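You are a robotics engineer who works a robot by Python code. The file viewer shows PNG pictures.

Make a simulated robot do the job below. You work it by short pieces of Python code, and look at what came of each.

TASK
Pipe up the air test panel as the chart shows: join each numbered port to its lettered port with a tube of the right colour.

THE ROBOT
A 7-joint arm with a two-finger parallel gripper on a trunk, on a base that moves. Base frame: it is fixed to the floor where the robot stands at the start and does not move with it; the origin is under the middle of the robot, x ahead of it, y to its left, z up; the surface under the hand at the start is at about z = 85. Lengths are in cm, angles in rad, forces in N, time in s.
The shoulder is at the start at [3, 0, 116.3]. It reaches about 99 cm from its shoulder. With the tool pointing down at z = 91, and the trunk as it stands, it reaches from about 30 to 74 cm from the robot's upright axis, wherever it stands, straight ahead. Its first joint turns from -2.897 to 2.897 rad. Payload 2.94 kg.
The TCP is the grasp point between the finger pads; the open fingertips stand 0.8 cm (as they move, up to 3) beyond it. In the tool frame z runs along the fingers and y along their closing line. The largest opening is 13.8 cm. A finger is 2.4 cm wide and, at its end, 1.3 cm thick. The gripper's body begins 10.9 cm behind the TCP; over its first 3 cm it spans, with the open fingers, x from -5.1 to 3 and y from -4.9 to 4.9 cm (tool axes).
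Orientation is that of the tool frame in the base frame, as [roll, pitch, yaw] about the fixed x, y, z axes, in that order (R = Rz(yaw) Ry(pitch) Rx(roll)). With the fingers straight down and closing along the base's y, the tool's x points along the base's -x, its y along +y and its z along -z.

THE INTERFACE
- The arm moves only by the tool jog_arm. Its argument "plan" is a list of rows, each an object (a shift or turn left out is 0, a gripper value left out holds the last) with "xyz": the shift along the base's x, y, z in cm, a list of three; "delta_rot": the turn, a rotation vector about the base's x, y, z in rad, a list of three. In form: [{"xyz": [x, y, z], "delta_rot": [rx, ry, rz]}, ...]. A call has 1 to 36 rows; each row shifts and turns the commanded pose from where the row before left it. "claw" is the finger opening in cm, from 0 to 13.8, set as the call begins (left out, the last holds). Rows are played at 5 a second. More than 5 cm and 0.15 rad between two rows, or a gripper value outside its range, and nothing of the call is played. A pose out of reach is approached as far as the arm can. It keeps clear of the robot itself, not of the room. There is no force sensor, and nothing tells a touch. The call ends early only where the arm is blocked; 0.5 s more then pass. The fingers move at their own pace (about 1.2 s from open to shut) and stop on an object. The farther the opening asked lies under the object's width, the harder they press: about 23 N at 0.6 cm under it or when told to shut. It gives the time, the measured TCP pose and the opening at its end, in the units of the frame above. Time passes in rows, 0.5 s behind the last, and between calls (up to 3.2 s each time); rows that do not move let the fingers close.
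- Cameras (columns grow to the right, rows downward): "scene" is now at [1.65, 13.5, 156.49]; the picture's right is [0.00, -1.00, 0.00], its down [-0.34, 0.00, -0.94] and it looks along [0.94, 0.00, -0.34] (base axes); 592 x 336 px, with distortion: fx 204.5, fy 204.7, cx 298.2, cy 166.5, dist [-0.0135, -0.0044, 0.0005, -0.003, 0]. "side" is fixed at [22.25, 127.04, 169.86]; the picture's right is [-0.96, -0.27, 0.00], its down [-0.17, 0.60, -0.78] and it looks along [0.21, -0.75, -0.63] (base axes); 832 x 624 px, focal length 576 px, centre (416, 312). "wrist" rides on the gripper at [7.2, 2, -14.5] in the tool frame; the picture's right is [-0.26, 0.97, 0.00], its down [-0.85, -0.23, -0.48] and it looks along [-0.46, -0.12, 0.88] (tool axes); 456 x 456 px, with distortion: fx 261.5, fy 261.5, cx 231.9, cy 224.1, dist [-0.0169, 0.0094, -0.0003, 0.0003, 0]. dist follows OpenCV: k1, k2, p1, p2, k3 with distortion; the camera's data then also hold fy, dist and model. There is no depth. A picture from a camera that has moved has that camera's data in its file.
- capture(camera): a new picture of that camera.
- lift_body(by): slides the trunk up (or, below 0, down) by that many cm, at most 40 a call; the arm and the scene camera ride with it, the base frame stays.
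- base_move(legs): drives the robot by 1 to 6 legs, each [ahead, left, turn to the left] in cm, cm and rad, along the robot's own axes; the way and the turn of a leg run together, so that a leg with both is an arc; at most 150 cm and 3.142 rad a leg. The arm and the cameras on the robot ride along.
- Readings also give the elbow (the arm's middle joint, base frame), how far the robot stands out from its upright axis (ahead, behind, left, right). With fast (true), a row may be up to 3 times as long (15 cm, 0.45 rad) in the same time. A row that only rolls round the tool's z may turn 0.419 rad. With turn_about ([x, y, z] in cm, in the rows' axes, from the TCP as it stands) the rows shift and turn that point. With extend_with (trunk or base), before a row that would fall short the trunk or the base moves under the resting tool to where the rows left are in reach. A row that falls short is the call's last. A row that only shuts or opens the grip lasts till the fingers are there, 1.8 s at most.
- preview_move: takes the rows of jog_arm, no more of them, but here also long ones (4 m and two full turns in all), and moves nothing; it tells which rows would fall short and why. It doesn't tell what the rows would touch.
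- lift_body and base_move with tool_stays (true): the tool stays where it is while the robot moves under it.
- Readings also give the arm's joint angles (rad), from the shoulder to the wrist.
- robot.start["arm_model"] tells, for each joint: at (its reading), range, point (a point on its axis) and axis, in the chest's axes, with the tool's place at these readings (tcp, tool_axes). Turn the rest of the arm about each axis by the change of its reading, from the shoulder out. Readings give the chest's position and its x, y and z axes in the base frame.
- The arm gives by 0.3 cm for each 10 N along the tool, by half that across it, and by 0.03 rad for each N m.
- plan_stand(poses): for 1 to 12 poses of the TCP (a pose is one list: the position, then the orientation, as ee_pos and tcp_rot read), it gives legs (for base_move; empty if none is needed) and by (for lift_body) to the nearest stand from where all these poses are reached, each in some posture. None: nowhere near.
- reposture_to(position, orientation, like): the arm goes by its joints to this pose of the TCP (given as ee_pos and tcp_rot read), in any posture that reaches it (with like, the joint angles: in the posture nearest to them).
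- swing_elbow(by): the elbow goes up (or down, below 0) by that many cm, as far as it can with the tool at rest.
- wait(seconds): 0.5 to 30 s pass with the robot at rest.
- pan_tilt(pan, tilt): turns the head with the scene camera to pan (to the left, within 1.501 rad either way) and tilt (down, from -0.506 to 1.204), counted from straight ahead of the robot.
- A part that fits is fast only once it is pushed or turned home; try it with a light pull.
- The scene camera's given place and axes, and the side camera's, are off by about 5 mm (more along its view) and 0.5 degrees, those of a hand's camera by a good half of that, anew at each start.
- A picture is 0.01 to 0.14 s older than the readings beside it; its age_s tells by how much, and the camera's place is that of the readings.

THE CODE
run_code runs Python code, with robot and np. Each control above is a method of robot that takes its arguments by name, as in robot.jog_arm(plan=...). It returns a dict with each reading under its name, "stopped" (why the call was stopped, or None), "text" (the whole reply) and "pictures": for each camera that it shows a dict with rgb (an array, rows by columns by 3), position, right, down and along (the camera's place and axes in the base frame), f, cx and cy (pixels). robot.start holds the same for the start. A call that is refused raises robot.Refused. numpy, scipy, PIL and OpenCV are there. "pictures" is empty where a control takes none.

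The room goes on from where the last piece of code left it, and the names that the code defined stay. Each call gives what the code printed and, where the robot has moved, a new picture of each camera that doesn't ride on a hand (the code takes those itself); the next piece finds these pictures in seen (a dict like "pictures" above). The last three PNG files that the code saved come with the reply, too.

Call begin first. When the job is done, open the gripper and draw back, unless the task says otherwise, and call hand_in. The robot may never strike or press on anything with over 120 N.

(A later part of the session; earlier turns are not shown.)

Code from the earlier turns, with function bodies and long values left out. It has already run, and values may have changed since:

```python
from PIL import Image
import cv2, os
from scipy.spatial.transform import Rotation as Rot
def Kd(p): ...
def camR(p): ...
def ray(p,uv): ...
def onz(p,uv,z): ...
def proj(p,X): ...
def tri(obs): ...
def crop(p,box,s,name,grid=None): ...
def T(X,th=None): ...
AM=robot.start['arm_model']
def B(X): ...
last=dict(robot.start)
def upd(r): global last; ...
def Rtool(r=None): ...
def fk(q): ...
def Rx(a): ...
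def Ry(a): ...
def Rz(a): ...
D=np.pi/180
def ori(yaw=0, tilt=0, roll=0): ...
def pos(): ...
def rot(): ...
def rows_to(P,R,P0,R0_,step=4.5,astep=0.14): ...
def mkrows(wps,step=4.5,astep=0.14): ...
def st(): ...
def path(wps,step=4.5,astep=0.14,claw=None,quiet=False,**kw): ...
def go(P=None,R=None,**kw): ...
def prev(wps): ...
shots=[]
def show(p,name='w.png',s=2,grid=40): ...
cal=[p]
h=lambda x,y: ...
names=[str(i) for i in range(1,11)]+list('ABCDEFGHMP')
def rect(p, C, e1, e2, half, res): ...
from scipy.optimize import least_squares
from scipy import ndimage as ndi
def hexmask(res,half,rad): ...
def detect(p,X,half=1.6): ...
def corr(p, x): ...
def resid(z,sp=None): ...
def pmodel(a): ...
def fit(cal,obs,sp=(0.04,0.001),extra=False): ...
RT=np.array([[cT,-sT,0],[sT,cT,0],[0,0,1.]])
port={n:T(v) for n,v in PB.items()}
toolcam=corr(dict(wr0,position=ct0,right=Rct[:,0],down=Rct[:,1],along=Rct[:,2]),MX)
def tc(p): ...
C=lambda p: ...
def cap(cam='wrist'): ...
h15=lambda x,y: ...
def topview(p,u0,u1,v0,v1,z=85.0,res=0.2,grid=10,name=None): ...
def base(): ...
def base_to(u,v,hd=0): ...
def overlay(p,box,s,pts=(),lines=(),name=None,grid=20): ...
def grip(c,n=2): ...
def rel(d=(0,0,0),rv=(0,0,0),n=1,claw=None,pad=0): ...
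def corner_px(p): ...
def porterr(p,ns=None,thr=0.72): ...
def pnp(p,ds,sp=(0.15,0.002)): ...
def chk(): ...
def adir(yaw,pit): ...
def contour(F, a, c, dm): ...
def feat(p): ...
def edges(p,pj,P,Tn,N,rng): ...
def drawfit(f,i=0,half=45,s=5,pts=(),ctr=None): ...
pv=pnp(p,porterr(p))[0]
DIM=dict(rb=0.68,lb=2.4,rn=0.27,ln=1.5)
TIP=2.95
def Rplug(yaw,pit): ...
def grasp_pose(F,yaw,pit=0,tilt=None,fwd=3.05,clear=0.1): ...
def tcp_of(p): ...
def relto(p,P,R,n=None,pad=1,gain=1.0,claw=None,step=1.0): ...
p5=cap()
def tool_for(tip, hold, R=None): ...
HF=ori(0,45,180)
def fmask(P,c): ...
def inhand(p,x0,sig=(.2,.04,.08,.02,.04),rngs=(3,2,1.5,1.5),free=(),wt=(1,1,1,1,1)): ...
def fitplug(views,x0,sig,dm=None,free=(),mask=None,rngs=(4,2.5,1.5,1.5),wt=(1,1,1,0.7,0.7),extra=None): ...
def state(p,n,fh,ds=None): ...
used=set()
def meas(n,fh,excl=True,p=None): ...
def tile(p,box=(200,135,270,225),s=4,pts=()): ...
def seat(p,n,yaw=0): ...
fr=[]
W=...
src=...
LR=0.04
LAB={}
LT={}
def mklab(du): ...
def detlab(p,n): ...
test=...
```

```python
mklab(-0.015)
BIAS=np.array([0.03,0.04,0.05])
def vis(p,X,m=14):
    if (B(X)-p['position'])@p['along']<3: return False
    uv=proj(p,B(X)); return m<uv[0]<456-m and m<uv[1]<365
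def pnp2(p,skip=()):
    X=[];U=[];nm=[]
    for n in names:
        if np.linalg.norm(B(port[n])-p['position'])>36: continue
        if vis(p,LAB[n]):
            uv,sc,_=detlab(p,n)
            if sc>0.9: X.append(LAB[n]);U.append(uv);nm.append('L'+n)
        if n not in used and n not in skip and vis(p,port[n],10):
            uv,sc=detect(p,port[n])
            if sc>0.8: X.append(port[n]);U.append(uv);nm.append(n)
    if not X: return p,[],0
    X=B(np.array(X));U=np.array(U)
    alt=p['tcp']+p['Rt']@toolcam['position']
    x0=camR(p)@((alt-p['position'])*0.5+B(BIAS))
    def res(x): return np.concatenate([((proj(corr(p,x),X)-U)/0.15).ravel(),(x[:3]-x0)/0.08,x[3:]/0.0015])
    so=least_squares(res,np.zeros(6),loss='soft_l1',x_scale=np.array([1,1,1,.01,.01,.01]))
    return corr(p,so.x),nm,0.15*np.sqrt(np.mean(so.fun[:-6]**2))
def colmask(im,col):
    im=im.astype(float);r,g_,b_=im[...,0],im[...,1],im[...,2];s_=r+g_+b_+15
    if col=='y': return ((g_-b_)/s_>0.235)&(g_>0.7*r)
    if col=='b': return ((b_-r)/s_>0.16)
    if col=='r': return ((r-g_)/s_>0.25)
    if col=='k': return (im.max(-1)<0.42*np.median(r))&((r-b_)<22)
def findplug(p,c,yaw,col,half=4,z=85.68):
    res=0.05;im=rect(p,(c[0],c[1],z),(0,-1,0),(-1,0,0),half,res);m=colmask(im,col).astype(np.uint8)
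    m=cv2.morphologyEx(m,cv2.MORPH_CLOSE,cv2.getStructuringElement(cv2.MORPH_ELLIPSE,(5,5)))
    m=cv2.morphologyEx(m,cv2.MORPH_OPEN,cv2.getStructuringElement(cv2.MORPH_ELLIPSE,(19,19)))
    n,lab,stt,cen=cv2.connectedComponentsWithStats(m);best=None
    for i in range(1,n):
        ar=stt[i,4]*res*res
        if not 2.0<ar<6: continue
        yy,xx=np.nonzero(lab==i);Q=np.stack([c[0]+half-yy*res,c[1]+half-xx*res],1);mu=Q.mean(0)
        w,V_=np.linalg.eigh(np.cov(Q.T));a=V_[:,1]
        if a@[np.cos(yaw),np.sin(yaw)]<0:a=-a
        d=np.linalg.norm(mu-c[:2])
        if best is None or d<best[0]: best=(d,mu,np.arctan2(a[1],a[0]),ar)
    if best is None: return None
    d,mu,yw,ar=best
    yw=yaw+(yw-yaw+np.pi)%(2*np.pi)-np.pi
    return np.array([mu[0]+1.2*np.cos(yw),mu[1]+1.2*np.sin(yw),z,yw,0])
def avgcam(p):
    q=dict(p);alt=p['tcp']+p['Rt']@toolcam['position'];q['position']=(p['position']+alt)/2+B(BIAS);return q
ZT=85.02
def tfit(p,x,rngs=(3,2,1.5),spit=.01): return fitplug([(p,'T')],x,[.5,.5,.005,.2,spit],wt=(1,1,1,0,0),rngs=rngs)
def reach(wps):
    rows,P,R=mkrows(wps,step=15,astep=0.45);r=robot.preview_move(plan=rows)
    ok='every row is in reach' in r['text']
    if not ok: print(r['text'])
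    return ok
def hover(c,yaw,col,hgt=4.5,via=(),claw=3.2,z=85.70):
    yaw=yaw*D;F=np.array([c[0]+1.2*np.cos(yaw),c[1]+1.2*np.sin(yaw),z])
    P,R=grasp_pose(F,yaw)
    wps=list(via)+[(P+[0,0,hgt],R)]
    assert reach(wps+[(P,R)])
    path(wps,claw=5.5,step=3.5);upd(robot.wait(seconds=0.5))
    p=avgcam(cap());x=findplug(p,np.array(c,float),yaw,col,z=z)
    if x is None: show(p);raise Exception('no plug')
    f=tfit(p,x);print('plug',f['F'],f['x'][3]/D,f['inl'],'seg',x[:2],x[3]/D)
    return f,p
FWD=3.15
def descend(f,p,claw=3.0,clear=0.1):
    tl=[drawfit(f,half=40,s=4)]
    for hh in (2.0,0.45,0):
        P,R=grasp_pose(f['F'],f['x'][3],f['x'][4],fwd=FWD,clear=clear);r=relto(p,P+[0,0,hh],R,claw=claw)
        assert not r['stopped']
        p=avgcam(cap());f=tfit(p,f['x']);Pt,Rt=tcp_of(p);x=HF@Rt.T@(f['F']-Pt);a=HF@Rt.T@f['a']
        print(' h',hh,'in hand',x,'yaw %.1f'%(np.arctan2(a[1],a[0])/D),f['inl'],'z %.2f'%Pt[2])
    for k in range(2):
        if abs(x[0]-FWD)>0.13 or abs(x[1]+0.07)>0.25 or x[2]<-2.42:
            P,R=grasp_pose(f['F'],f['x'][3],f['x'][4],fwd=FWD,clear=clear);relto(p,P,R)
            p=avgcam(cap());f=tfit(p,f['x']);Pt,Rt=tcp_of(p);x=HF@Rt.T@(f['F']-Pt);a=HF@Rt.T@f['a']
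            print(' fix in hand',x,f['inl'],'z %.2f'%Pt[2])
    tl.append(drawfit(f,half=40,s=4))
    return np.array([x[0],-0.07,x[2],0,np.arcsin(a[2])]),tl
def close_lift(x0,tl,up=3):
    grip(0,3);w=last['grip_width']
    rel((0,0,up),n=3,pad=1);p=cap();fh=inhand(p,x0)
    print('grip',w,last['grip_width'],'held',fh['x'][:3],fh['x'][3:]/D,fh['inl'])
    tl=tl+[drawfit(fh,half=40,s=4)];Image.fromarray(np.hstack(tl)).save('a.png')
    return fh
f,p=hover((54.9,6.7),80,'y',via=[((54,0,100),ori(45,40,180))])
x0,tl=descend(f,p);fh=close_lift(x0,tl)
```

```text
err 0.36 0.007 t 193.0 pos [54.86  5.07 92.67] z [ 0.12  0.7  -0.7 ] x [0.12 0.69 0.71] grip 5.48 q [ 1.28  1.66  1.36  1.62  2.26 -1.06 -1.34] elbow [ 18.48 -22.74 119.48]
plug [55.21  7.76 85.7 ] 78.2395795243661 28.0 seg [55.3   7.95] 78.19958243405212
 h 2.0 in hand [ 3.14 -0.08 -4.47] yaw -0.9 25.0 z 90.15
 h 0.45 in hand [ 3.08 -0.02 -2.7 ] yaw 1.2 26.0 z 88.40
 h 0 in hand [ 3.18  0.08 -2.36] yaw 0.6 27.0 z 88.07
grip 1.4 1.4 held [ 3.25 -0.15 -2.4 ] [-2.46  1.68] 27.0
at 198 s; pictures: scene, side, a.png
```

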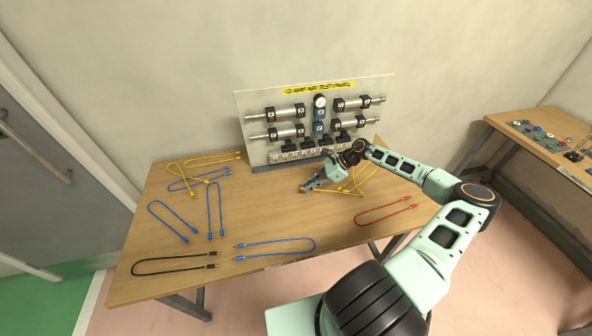

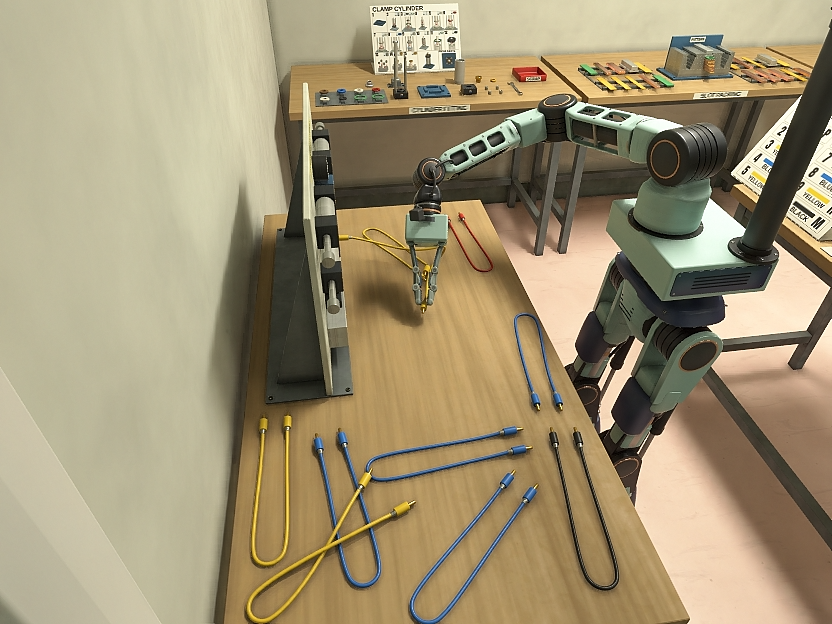

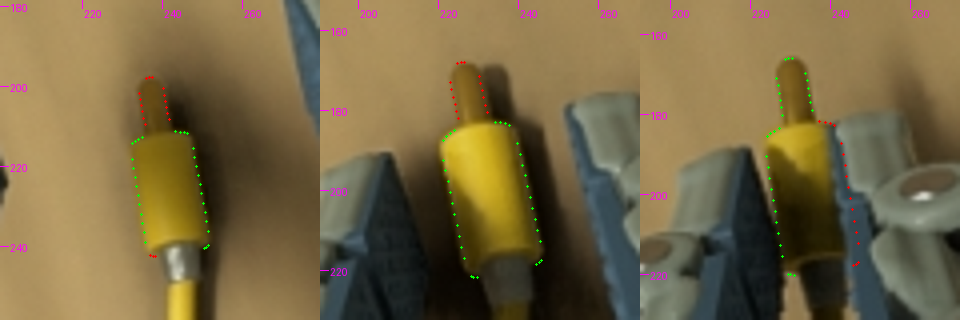

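```python
def insR(fh,lean=0):
    # tool orientation that points the held plug along +u; lean>0: hand leans to the left
    Rc=Rplug(fh['x'][3],fh['x'][4]).T
    return Rx(-lean*D)@Rc@HF
def tipP(fh,R,tip): return np.array(tip,float)-R@HF.T@(fh['F']+DIM['ln']*fh['a'])
R=insR(fh);P=tipP(fh,R,port['H']-[4,0,0])
W=[((55,0,100),ori(55,45,180)),((59,-14,106),ori(20,45,180)),(P,R)]
assert reach(W+[(P+[5,0,0],R)])
for w in W: go(*w,step=2.5)
upd(robot.swing_elbow(by=20));st()
p=cap();show(p)
```

```text
err 0.10 0.004 t 199.4 pos [ 55.04  -0.09 100.04] z [ 0.4   0.58 -0.71] x [0.41 0.58 0.7 ] grip 1.4 q [ 1.5   1.46  1.38  1.89  2.23 -0.76 -0.91] elbow [ 10.97 -25.09 126.56]
err 0.16 0.007 t 201.3 pos [ 59.   -14.06 106.15] z [ 0.67  0.24 -0.7 ] x [0.66 0.24 0.71] grip 1.4 q [ 1.59  1.16  1.3   1.88  2.19 -0.44 -0.39] elbow [  7.29 -22.98 136.75]
err 0.16 0.006 t 203.0 pos [ 63.91 -25.53 106.38] z [ 0.68  0.03 -0.73] x [0.73 0.03 0.68] grip 1.4 q [ 1.45  1.12  1.16  1.59  2.18 -0.44 -0.18] elbow [ 12.32 -21.99 137.84]
t 204.2 pos [ 63.94 -25.58 106.36] z [ 0.68  0.03 -0.73] x [0.73 0.04 0.68] grip 1.4 q [ 1.33  0.96  0.9   1.59  2.76 -0.32 -0.61] elbow [ 15.06 -18.55 142.17]
at 204 s; pictures: scene, side, w.png
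```

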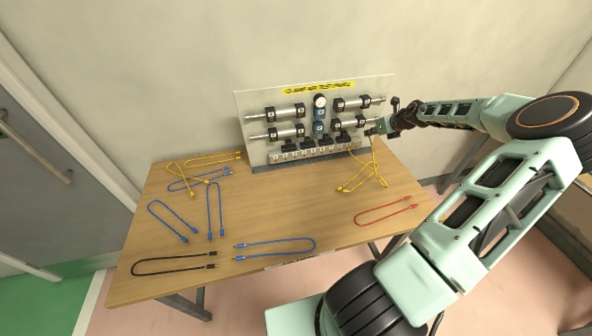

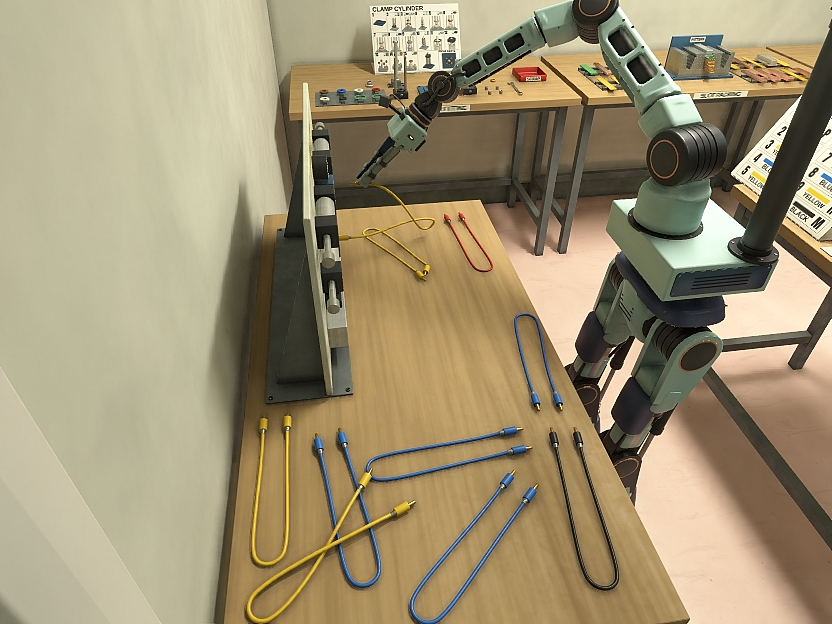

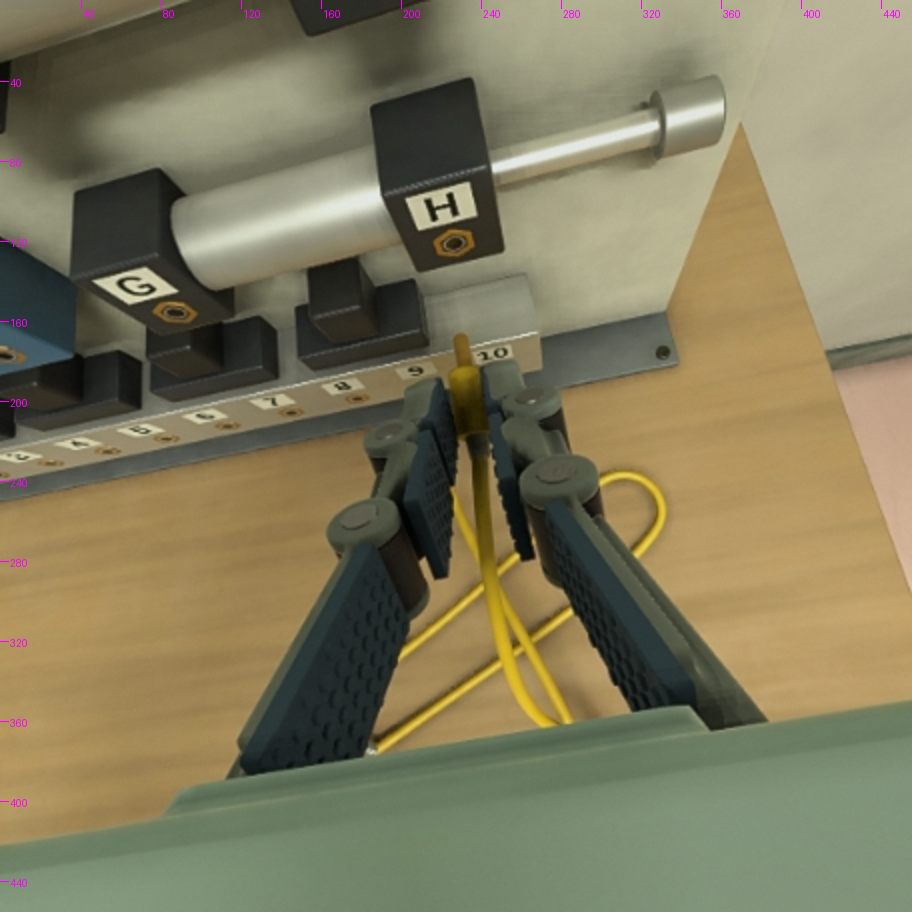

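```python
def meas2(n,fh,skip=True):
    p=cap();q,nm,rms=pnp2(p,(n,) if skip else ());P,R=tcp_of(q);Rh=R@HF.T
    return P+Rh@(fh['F']+DIM['ln']*fh['a'])-port[n],Rh@fh['a'],nm,rms,q,R
def align(n,fh,lean=0,off=(0,0)):
    off=np.array([0,*off]);tl=[]
    e,a,nm,rms,q,R=meas2(n,fh,False)
    fh=inhand(q,fh['x'],sig=(.15,.05,.04,.03,.03));print('held',fh['x'][:3],fh['x'][3:]/D,fh['inl']);tl.append(drawfit(fh,half=45,s=3))
    for k,tgt in enumerate([-2.0,-1.2,-0.6,-0.3,-0.25,-0.2,-0.2,-0.2]):
        if k<2:
            Rn=insR(fh,lean);relto(q,tipP(fh,Rn,port[n]+off+[tgt,0,0]),Rn)
        else:
            d=np.array([tgt,0,0])+off-e;d[1:]*=0.8;rel(d,pad=1)
        e,a,nm,rms,q,R=meas2(n,fh,tgt>-1)
        if k==1:
            fh=inhand(q,fh['x'],sig=(.1,.05,.03,.03,.02));print('held',fh['x'][:3],fh['x'][3:]/D,fh['inl']);e,a,nm,rms,q,R=meas2(n,fh,False)
        print(tgt,e,np.round(a[1:]/D,1),len(nm),'%.2f'%rms)
        assert len(nm)>=1
        if k>=3 and np.hypot(*(e-off)[1:])<0.065: break
    tl.append(tile(q,(190,130,280,220),3,[proj(q,B(port[n]))]))
    return fh,e,tl
def depth(n,fh,f2=None):
    e,a,nm,rms,q,R=meas2(n,fh)
    f2=inhand(q,(f2 or fh)['x'],sig=(.3,.04,.03,.03,.02),wt=(1,1,1,0,0))
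    return e[0]+f2['x'][0]-fh['x'][0],e,a,f2,q
def enter(n,fh,e,tl):
    rel((0.45-e[0],0,0),n=2,pad=2)
    dp,e,a,f2,q=depth(n,fh);print('enter: depth %.2f'%dp,e,np.round(a[1:]/D,1),f2['x'][:3]-fh['x'][:3],(f2['x'][3:]-fh['x'][3:])/D)
    tl.append(tile(q,(190,130,280,220),3,[proj(q,B(port[n]))]));Image.fromarray(np.hstack(tl)).save('a.png')
    return dp,f2
fh,e,tl=align('H',fh);dp,f2=enter('H',fh,e,tl)
```

```text
held [ 3.24 -0.12 -2.39] [-2.95  2.59] 24.0
-2.0 [-2.1  -0.09 -0.03] [-0.2 -0.2] 4 0.04
held [ 3.24 -0.13 -2.39] [-2.63  2.7 ] 30.0
-1.2 [-1.14  0.03  0.03] [0.7 0.4] 4 0.08
-0.6 [-0.57 -0.01  0.17] [0.6 0.4] 4 0.01
-0.3 [-0.36 -0.04  0.03] [0.7 0.4] 3 0.05
enter: depth 0.39 [ 0.38 -0.04 -0.05] [0.6 0.4] [0.01 0.02 0.  ] [ 0.05 -0.03]
at 208 s; pictures: scene, side, a.png
```

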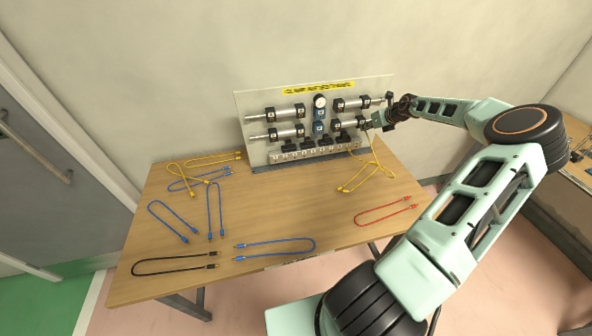

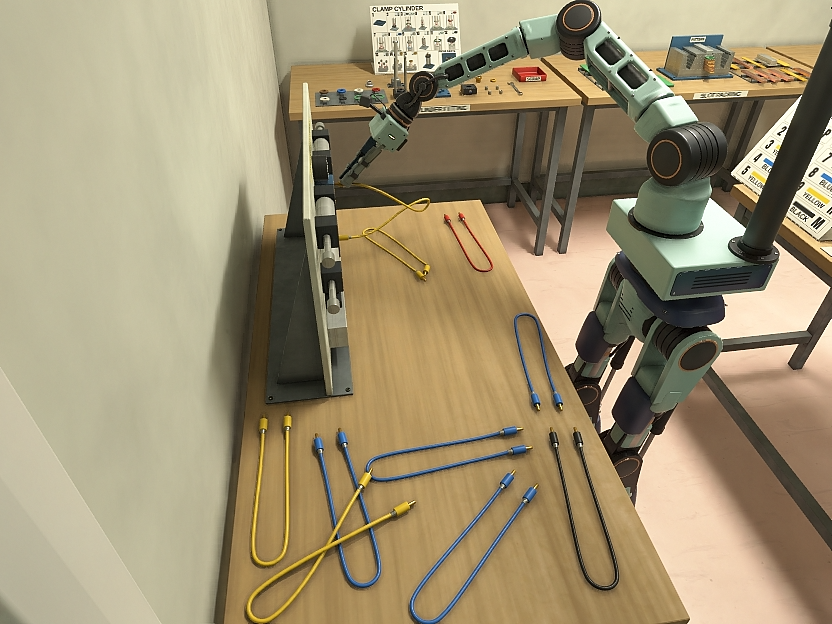

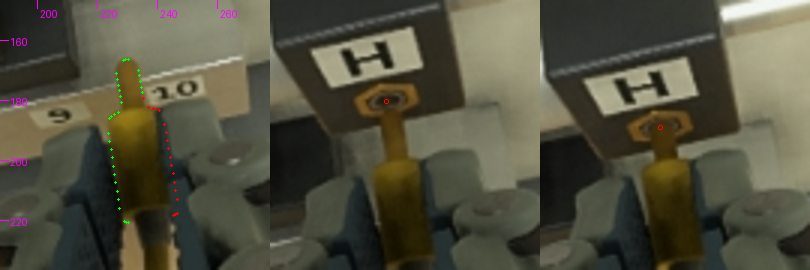

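```python
seatlog={}
def seat(n,p=None):
    p=p or cap();q,nm,rms=pnp2(p,(n,))
    f=fitplug([(q,'T')],[*(port[n]-[0.12,0,0]),0,0],[.3,.03,.005,.02,.005],wt=(1,1,0.5,0,0),rngs=(3,2,1.5),mask=None)
    return f['F'][0]-port[n][0],f,q
def push(n,fh,f2,dp):
    cmd=0;e0=None;tl=[]
    _,e,a,f2,q=depth(n,fh,f2);e0=e[0]
    for dd in [0.8,0.5,0.3,0.3,0.3,0.3,0.3]:
        r=rel((dd,0,0),n=2 if dd>0.4 else 1,pad=2);cmd+=dd
        dp,e,a,f2,q=depth(n,fh,f2);lag=cmd-(e[0]-e0)
        print(' push depth %.2f lag %.2f'%(dp,lag),e,'slip %.2f'%(f2['x'][0]-fh['x'][0]),np.round(a[1:]/D,1))
        if r['stopped'] or dp>1.3 or lag>1.35 or tcp_of(q)[0][0]>69.68: break
    tl.append(tile(q,(190,140,280,230),3))
    rel((-max(lag-0.2,0),0,0),pad=1);grip(2.8)
    g_,f,q=seat(n);print(' seat %.3f'%g_,f['inl']);tl.append(drawfit(f,half=45,s=3))
    return g_,q,tl
def home(n,q,tl,lean=0,g0=-0.1):
    R=Rx(-lean*D)@HF;P=port[n]+[g0,0,0]-R@HF.T@np.array([3.45,-0.07,-1.95])
    relto(q,P,R);g_,f,q=seat(n);Pt,_=tcp_of(q)
    if np.linalg.norm((Pt-P)[1:])>0.12 or abs(Pt-P)[0]>0.15: relto(q,P,R);g_,f,q=seat(n);Pt,_=tcp_of(q)
    grip(0);w=last['grip_width'];cmd=0
    for dd in (0.8,0.45,0.3,0.3):
        rel((dd,0,0),n=2,pad=2);cmd+=dd;g1,f,q=seat(n);lag=cmd-(tcp_of(q)[0][0]-Pt[0]);print(' home %.3f lag %.2f'%(g1,lag),w)
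        if lag>0.85: break
    rel((-max(lag-0.1,0),0,0),pad=1);grip(2.8)
    g2,f,q=seat(n);print(' SEAT',n,'%.3f'%g2,f['inl']);tl.append(drawfit(f,half=30,s=4.5));seatlog[n]=g2;used.add(n)
    Image.fromarray(np.hstack(tl)).save('a.png');return g2
g_,q,tl=push('H',fh,f2,dp)
g2=home('H',q,tl,g0=g_)
```

```text
push depth 0.86 lag 0.31 [ 0.87 -0.07 -0.12] slip -0.01 [ 0.6 -0. ]
 push depth 1.01 lag 0.64 [ 1.04 -0.1  -0.16] slip -0.03 [ 0.6 -0.2]
 push depth 1.11 lag 0.87 [ 1.11 -0.1  -0.17] slip 0.01 [ 0.6 -0.6]
 push depth 1.60 lag 0.67 [ 1.61 -0.1  -0.13] slip -0.01 [ 0.6 -0.5]
 seat 0.075 23.0
 home 0.061 lag 0.59 1.4
 home 0.073 lag 1.00 1.4
 SEAT H 0.075 31.0
at 218 s; pictures: scene, side, a.png
```

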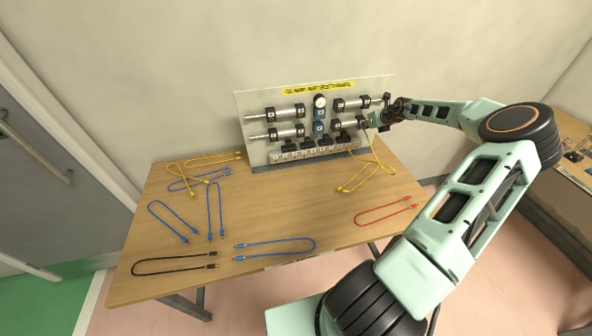

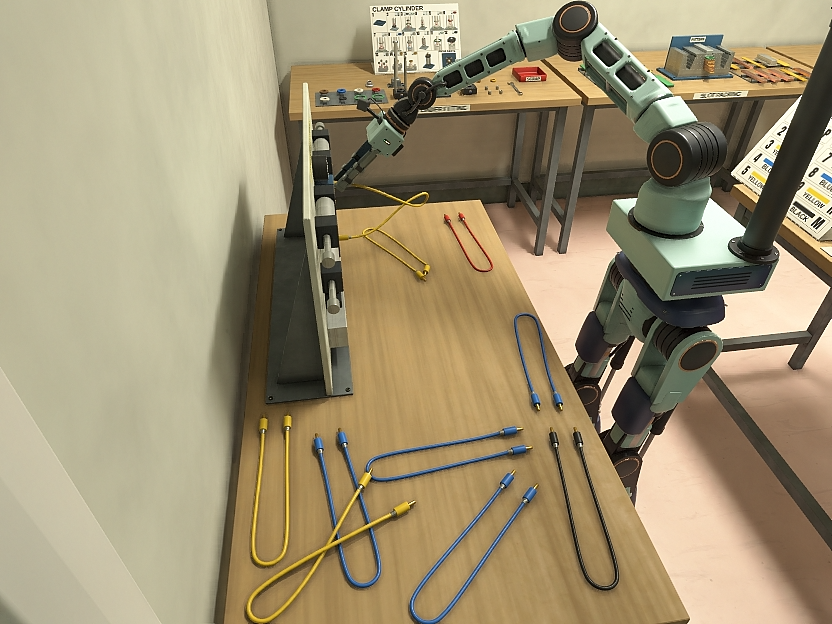

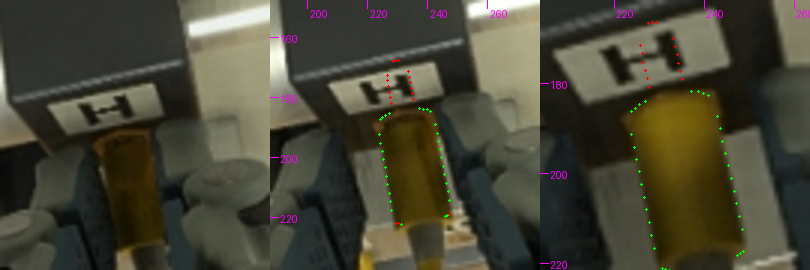

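```python
def retreat(lean=0):
    Rl=Rx(-lean*D);rel(Rl@np.array([-1.5,0,3.5]),n=3);rel(Rl@np.array([-4.5,0,5]),n=3)
QLIM=np.array(AM['range'])
def chestT():
    return np.array(last['chest position']),np.array(last['chest axes']).T
def myik(P,R,q0,w=None):
    c,Rc=chestT();Pt=Rc.T@(B(P)-c);Rt=Rc.T@RT@R
    def res(q):
        p_,R_,pts=fk(q)
        return np.concatenate([(p_-Pt),30*Rot.from_matrix(R_@Rt.T).as_rotvec(),[0.5*q[2]],0.01*(q-q0)])
    so=least_squares(res,np.clip(q0,QLIM[:,0]+.02,QLIM[:,1]-.02),bounds=(QLIM[:,0]+.01,QLIM[:,1]-.01))
    return so.x,np.linalg.norm(so.fun[:6])
def repost(P,R,q0):
    q,e=myik(P,R,np.array(q0,float));print('ik',q,'%.2f'%e)
    r=upd(robot.reposture_to(position=B(P).tolist(),orientation=Rot.from_matrix(RT@R).as_euler('xyz').tolist(),like=q.tolist()));print(r['stopped']);st()
retreat();go((48,-18,124),ori(10,35,180))
repost((48,-8,122),ori(30,10,180),[0.3,0.5,0,1.7,0.5,0.9,2.0])
go((50,-8,108),ori(30,5,180),claw=13.8);upd(robot.wait(seconds=0.5))
p=avgcam(cap());topview(p,28,76,-46,30,z=85.68,res=0.07,grid=5,name='a.png');st()
```

```text
err 0.38 0.006 t 221.1 pos [ 47.98 -18.32 124.21] z [ 0.57  0.1  -0.82] x [0.81 0.14 0.58] grip 2.78 q [ 1.97  0.84  1.71  1.87  2.5  -0.88 -0.34] elbow [ -2.24 -15.11 147.58]
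ik [ 0.5   0.19 -0.    1.74  0.16  1.12  2.06] 0.00
None
t 226.4 pos [ 47.99  -7.98 121.91] z [ 0.16  0.09 -0.98] x [0.85 0.49 0.18] grip 2.78 q [0.5  0.19 0.   1.75 0.17 1.11 2.06] elbow [ 13.86   5.56 157.92]
err 0.29 0.008 t 227.8 pos [ 50.09  -8.02 108.27] z [ 0.07  0.04 -1.  ] x [0.86 0.5  0.08] grip 13.79 q [ 0.41  0.43 -0.02  1.82  0.1   0.85  2.13] elbow [ 21.66   3.46 154.65]
t 228.3 pos [ 50.13  -8.02 108.24] z [ 0.07  0.04 -1.  ] x [0.86 0.5  0.08] grip 13.79 q [ 0.41  0.43 -0.02  1.82  0.1   0.85  2.13] elbow [ 21.66   3.46 154.65]
at 228 s; pictures: scene, side, a.png
```

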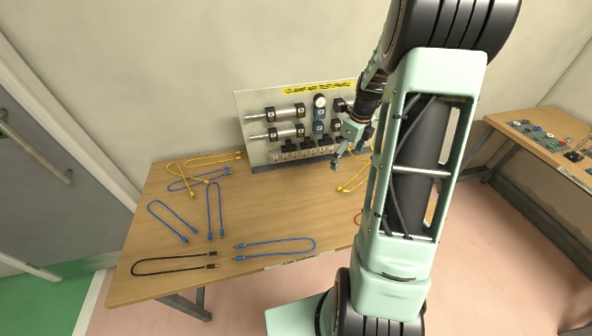

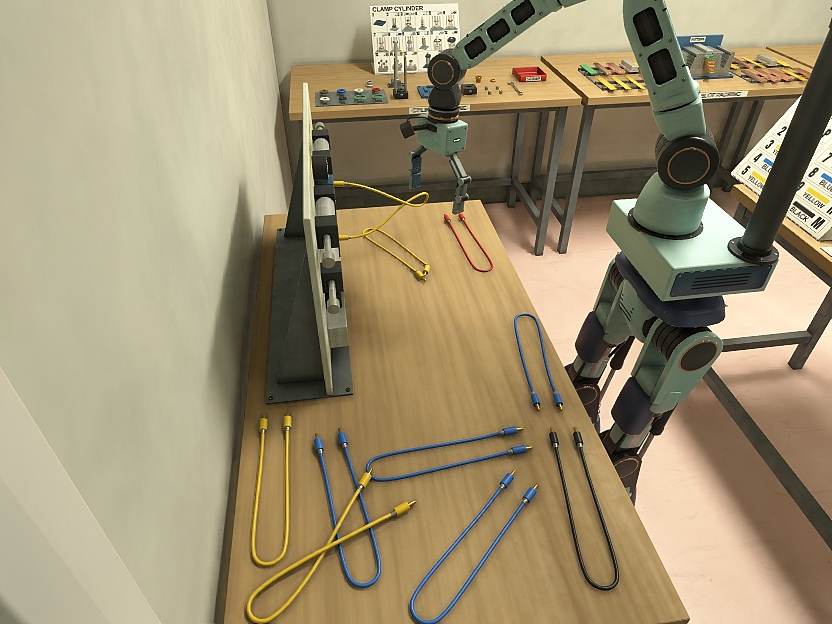

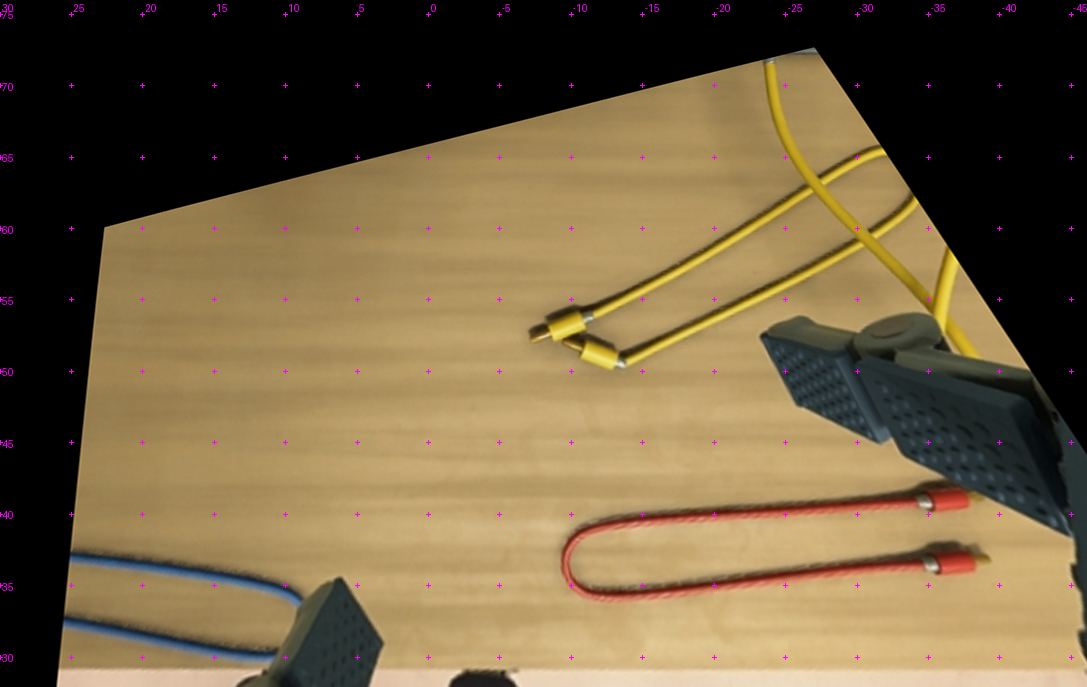

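```python
def vpose(F,yaw,back=1.2,flip=False,clear=0.15):
    P=np.array([F[0]-back*np.cos(yaw),F[1]-back*np.sin(yaw),ZT+clear+TIP])
    return P,ori(yaw/D,0,0 if flip else 180)
def vhover(x,back=1.2,flip=False,via=(),claw=3.0,hgt=3.5):
    P,R=vpose(x[:3],x[3],back,flip);wps=list(via)+[(P+[0,0,hgt],R)]
    assert reach(wps+[(P,R)])
    path(wps,claw=5.5,step=3.5);upd(robot.wait(seconds=0.5));p=avgcam(cap());f=tfit(p,x,rngs=(4,3,2,1.5));print(f['F'],f['x'][3]/D,f['inl'])
    return f,p
def vdescend(f,p,back=1.2,flip=False,claw=3.0):
    tl=[drawfit(f,half=50,s=4)]
    P,R=vpose(f['F'],f['x'][3],back,flip);grip(claw,1);relto(p,P+[0,0,1.6],R);p=avgcam(cap());relto(p,P,R);p=avgcam(cap());print(tcp_of(p)[0]-P)
    tl.append(np.array(overlay(p,(180,150,280,250),4)));return tl
x=np.array([51.75,-10.85,85.7,68*D,0])
f=tfit(p,x);print(f['x'][:3],f['x'][3]/D,f['inl'])
f,p=vhover(f['x'],back=2.0)
Image.fromarray(drawfit(f,half=70,s=4)).save('a.png')
```

```text
[ 51.52 -10.87  85.7 ] 70.73555527050873 24.0
err 0.39 0.007 t 230.1 pos [ 50.78 -12.38  91.54] z [-0.  0. -1.] x [0.32 0.95 0.  ] grip 5.5 q [ 0.54  0.81  0.09  1.72 -0.11  0.61  1.52] elbow [ 29.65  -3.84 145.31]
[ 51.66 -10.96  85.7 ] 68.72801917004863 21.0
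at 231 s; pictures: scene, side, a.png
```

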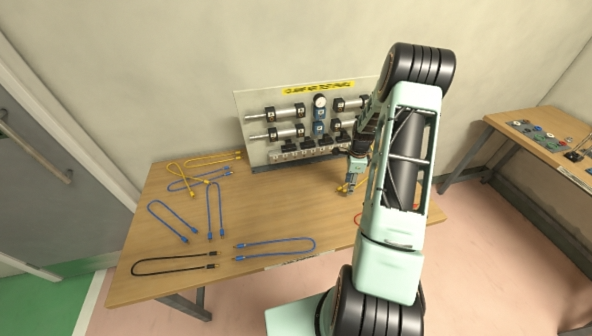

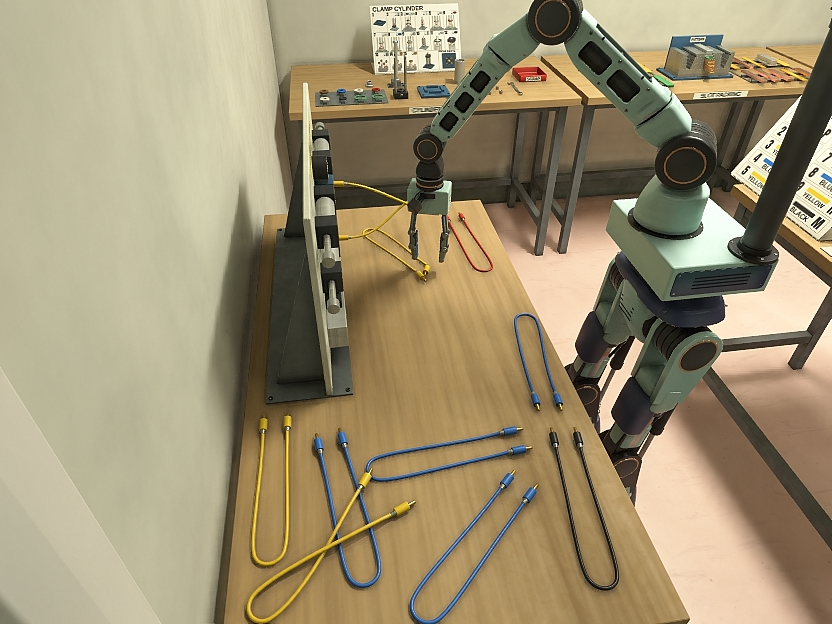

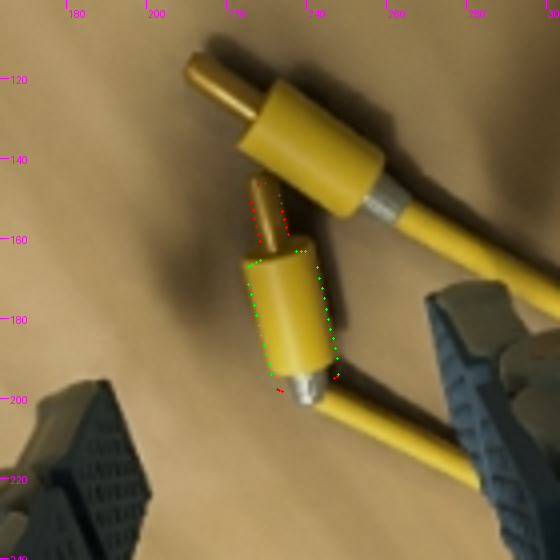

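```python
tl=vdescend(f,p,back=1.6,claw=2.3)
grip(0,3);print(last['grip_width']);rel((0,0,2),n=2,pad=1);tl.append(np.array(overlay(cap(),(180,150,280,250),4)))
Image.fromarray(np.hstack(tl)).save('a.png')
assert 1.2<last['grip_width']<1.6
path([((46,0,90.5),ori(85,0,180)),((48,10,91),ori(70,0,180))],step=2.5)
r=upd(robot.base_move(legs=[[0,20,0]]));print(base())
W=[((58,30,96),ori(35,0,180)),((66,29,96),ori(15,0,180))]
assert reach(W);path(W,step=2.5)
upd(robot.pan_tilt(pan=0,tilt=0.8))
```

```text
[ 0.02 -0.03 -0.06]
1.33
err 0.33 0.005 t 237.7 pos [48.31  9.98 90.88] z [ 0.  0. -1.] x [0.34 0.94 0.  ] grip 1.33 q [ 0.03  0.69  0.02  2.03 -0.03  0.42  1.93] elbow [ 30.64   9.9  149.08]
[ 1.86 30.55  0.01]
err 0.28 0.004 t 242.4 pos [65.8  28.85 95.88] z [-0. -0. -1.] x [ 0.97  0.26 -0.  ] grip 1.4 q [-0.12  0.96 -0.26  1.28  0.25  0.94  2.7 ] elbow [ 36.13  33.59 141.12]
at 244 s; pictures: scene, side, a.png
```

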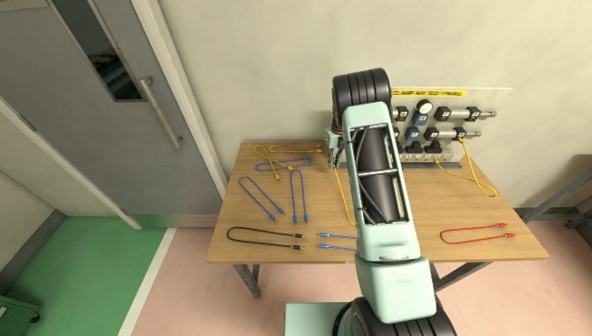

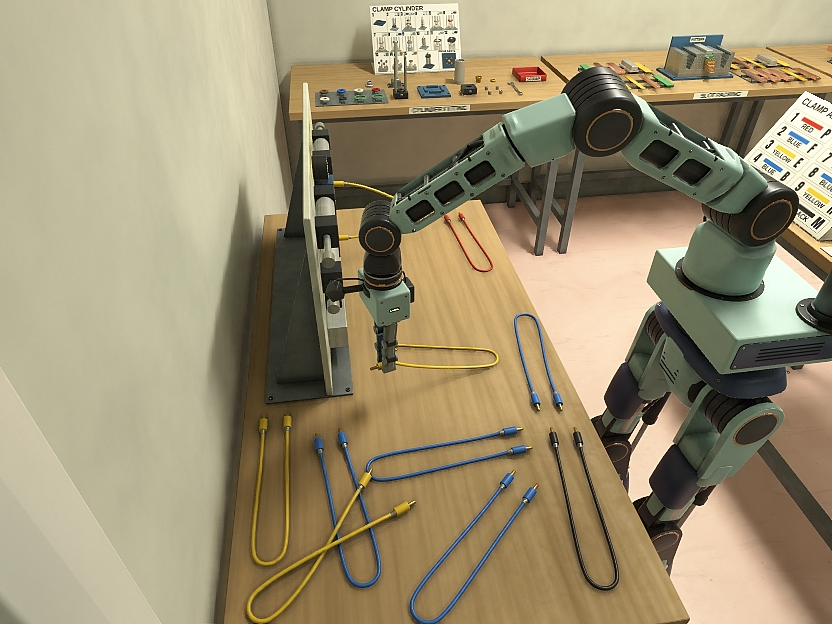

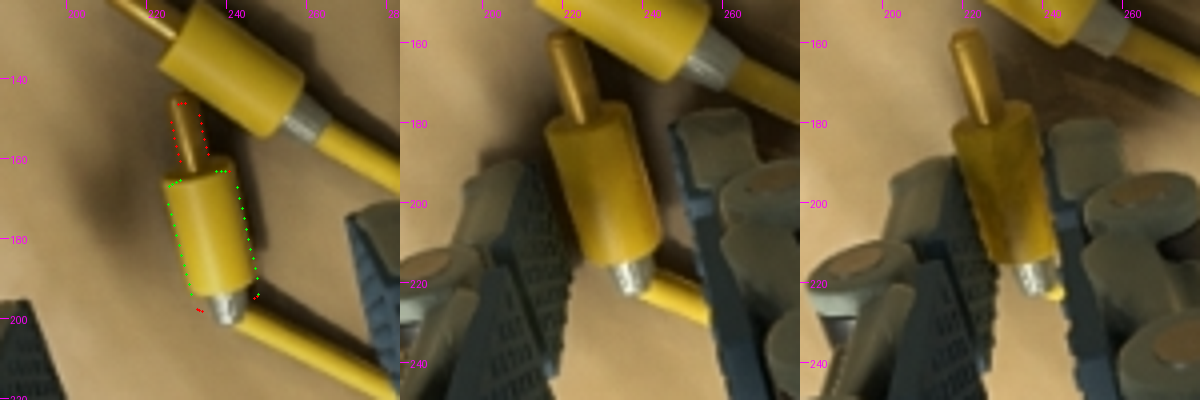

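```python
def boxpts(lo,hi,n=3): return np.array(np.meshgrid(*[np.linspace(a,b,n) for a,b in zip(lo,hi)])).reshape(3,-1).T
HANDPTS=np.vstack([boxpts((6,0,-18),(10.2,4.2,-13.3)),boxpts((-5.3,-5.1,-19),(3.2,5.1,-10.9),4),boxpts((-4.8,-5.5,-32),(4.8,5.5,-19))])
OBS=[((72.4,-38.5,85),(92,28,126)),((95.5,-200,0),(200,200,300)),((28.5,-47,0),(96,80,85))]
def clearance(P,R):
    X=np.array(P)+HANDPTS@R.T;m=1e9
    for lo,hi in OBS:
        d=np.maximum(np.array(lo)-X,X-np.array(hi));dd=np.where((d<0).all(1),d.max(1),np.linalg.norm(np.maximum(d,0),axis=1));m=min(m,dd.min())
    return m
def pathclear(wps):
    P0,R0_=pos(),rot();m=1e9
    for P,R in wps:
        P=P0 if P is None else np.array(P,float);R=R0_ if R is None else R
        rv=Rot.from_matrix(R@R0_.T).as_rotvec()
        for t in np.linspace(0.1,1,10): m=min(m,clearance(P0+t*(P-P0),Rot.from_rotvec(rv*t).as_matrix()@R0_))
        P0,R0_=P,R
    return m
def reach(wps,mc=1.5):
    c=pathclear(wps)
    if c<mc: print('clearance',c);return False
    rows,P,R=mkrows(wps,step=15,astep=0.45);r=robot.preview_move(plan=rows)
    ok='every row is in reach' in r['text']
    if not ok: print(r['text'])
    return ok
def safe(wps,mc=1.5,**kw):
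    assert reach(wps,mc); return path(wps,**kw)
rel((-4,2,0),n=3)
safe([((63,32,91),ori(20,0,180)),((63,32,ZT+TIP+0.2),ori(20,0,180))],step=1.5)
grip(3.5);rel((-1,0,5),n=3)
safe([((50,30,108),ori(40,0,180))],claw=13.8);upd(robot.wait(seconds=1))
p=avgcam(cap());topview(p,28,76,0,60,z=85.68,res=0.07,grid=5,name='a.png')
```

```text
err 0.14 0.003 t 246.3 pos [63.   31.95 88.3 ] z [ 0. -0. -1.] x [0.94 0.34 0.  ] grip 1.36 q [-0.14  1.02 -0.19  1.41  0.24  0.73  2.66] elbow [ 36.92  34.71 139.09]
err 0.32 0.007 t 249.6 pos [ 49.87  29.96 108.29] z [ 0.01  0.   -1.  ] x [0.77 0.64 0.  ] grip 13.82 q [-0.14  0.37 -0.19  1.92  0.09  0.86  2.36] elbow [ 20.74  32.3  155.61]
at 251 s; pictures: scene, side, a.png
```

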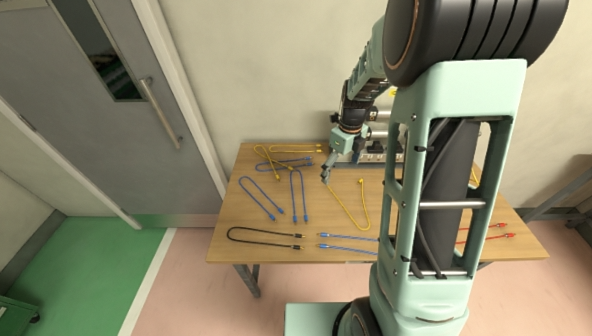

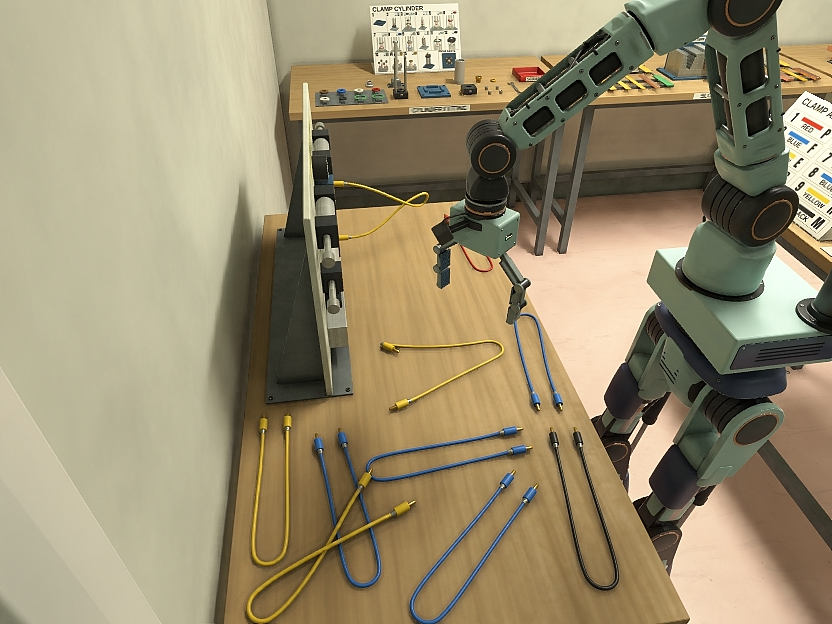

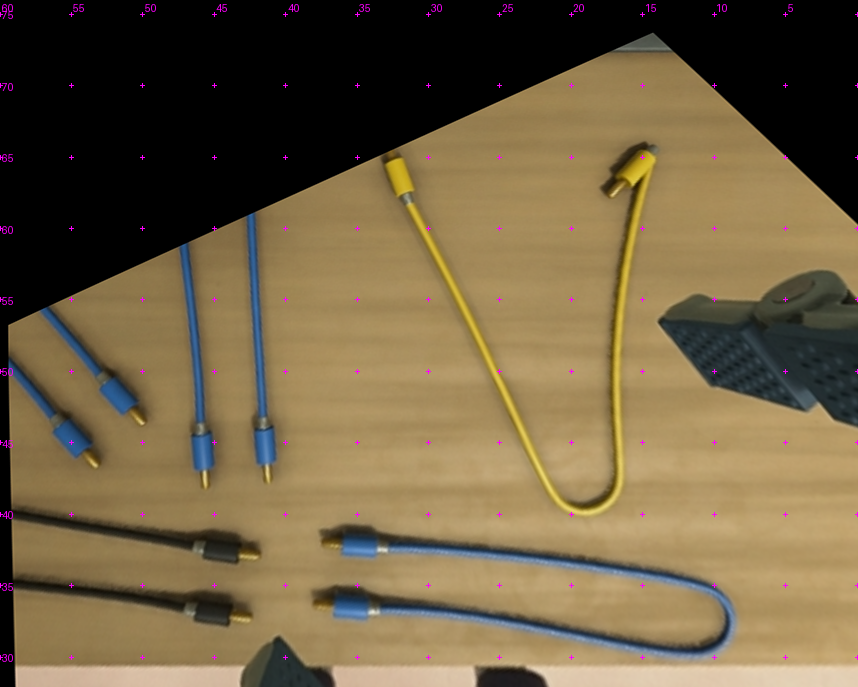

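```python
def hover(c,yaw,col,hgt=4.5,via=(),z=85.70):
    yaw=yaw*D;F=np.array([c[0]+1.2*np.cos(yaw),c[1]+1.2*np.sin(yaw),z])
    P,R=grasp_pose(F,yaw)
    wps=list(via)+[(P+[0,0,hgt],R)]
    assert reach(wps+[(P,R)])
    path(wps,claw=5.5,step=3.5);upd(robot.wait(seconds=0.5))
    p=avgcam(cap());x=findplug(p,np.array(c,float),yaw,col,z=z)
    if x is None: show(p);raise Exception('no plug')
    f=tfit(p,x);print('plug',f['F'],f['x'][3]/D,f['inl'],'seg',x[:2],x[3]/D)
    return f,p
f,p=hover((37.9,34.8),86,'b',via=[((42,32,100),ori(80,25,180))])
x0,tl=descend(f,p);fh=close_lift(x0,tl)
```

```text
err 0.24 0.008 t 252.9 pos [37.76 32.85 92.34] z [ 0.04  0.7  -0.71] x [0.05 0.71 0.7 ] grip 5.51 q [0.82 0.84 0.35 2.22 0.76 0.65 0.37] elbow [ 25.79  10.36 145.14]
plug [37.9  36.18 85.7 ] 85.24446901692136 29.0 seg [37.89 36.33] 84.90190656300776
 h 2.0 in hand [ 3.05  0.04 -4.22] yaw 0.8 27.0 z 89.93
 h 0.45 in hand [ 3.09  0.07 -2.95] yaw 1.0 25.0 z 88.63
 h 0 in hand [ 3.12 -0.11 -2.36] yaw -1.0 26.0 z 88.06
grip 1.4 1.4 held [ 3.14 -0.09 -2.41] [-0.55 -1.07] 28.0
at 258 s; pictures: scene, side, a.png
```

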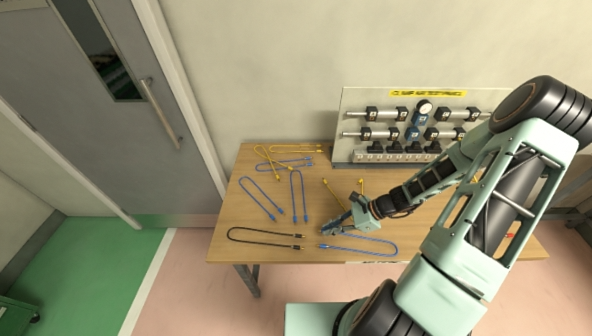

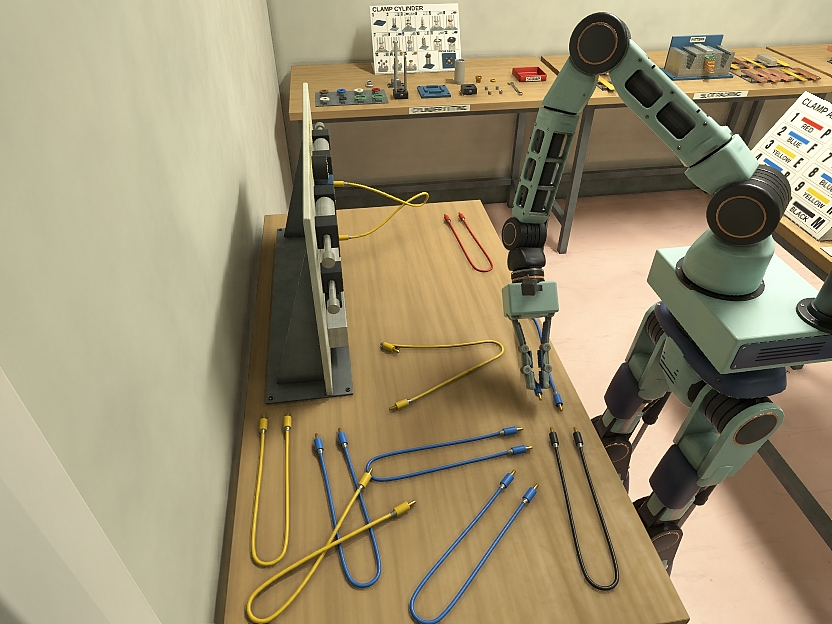

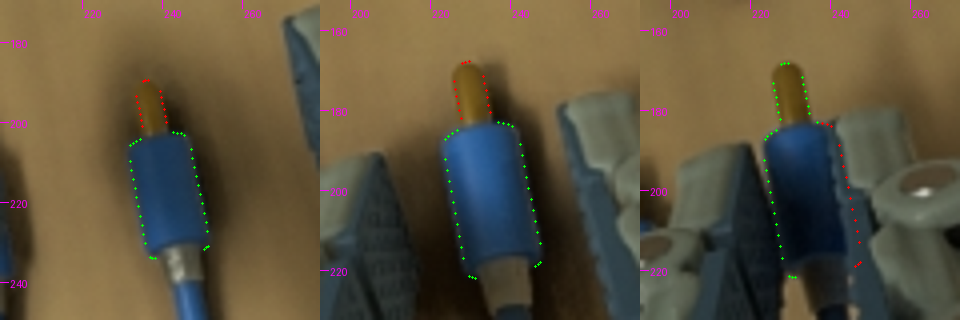

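```python
safe([((40,33,108),ori(86,45,180)),((46,30,122),ori(75,45,180))],step=3)
upd(robot.wait(seconds=1))
sd=cap('side');overlay(sd,(380,100,620,440),3,name='b.png')
```

```text
err 0.23 0.003 t 261.2 pos [ 45.84  29.83 121.98] z [ 0.18  0.68 -0.71] x [0.18 0.68 0.71] grip 1.4 q [0.79 0.2  0.33 1.98 0.75 1.27 1.03] elbow [ 12.75  24.32 158.  ]
at 262 s; pictures: scene, side, b.png
```

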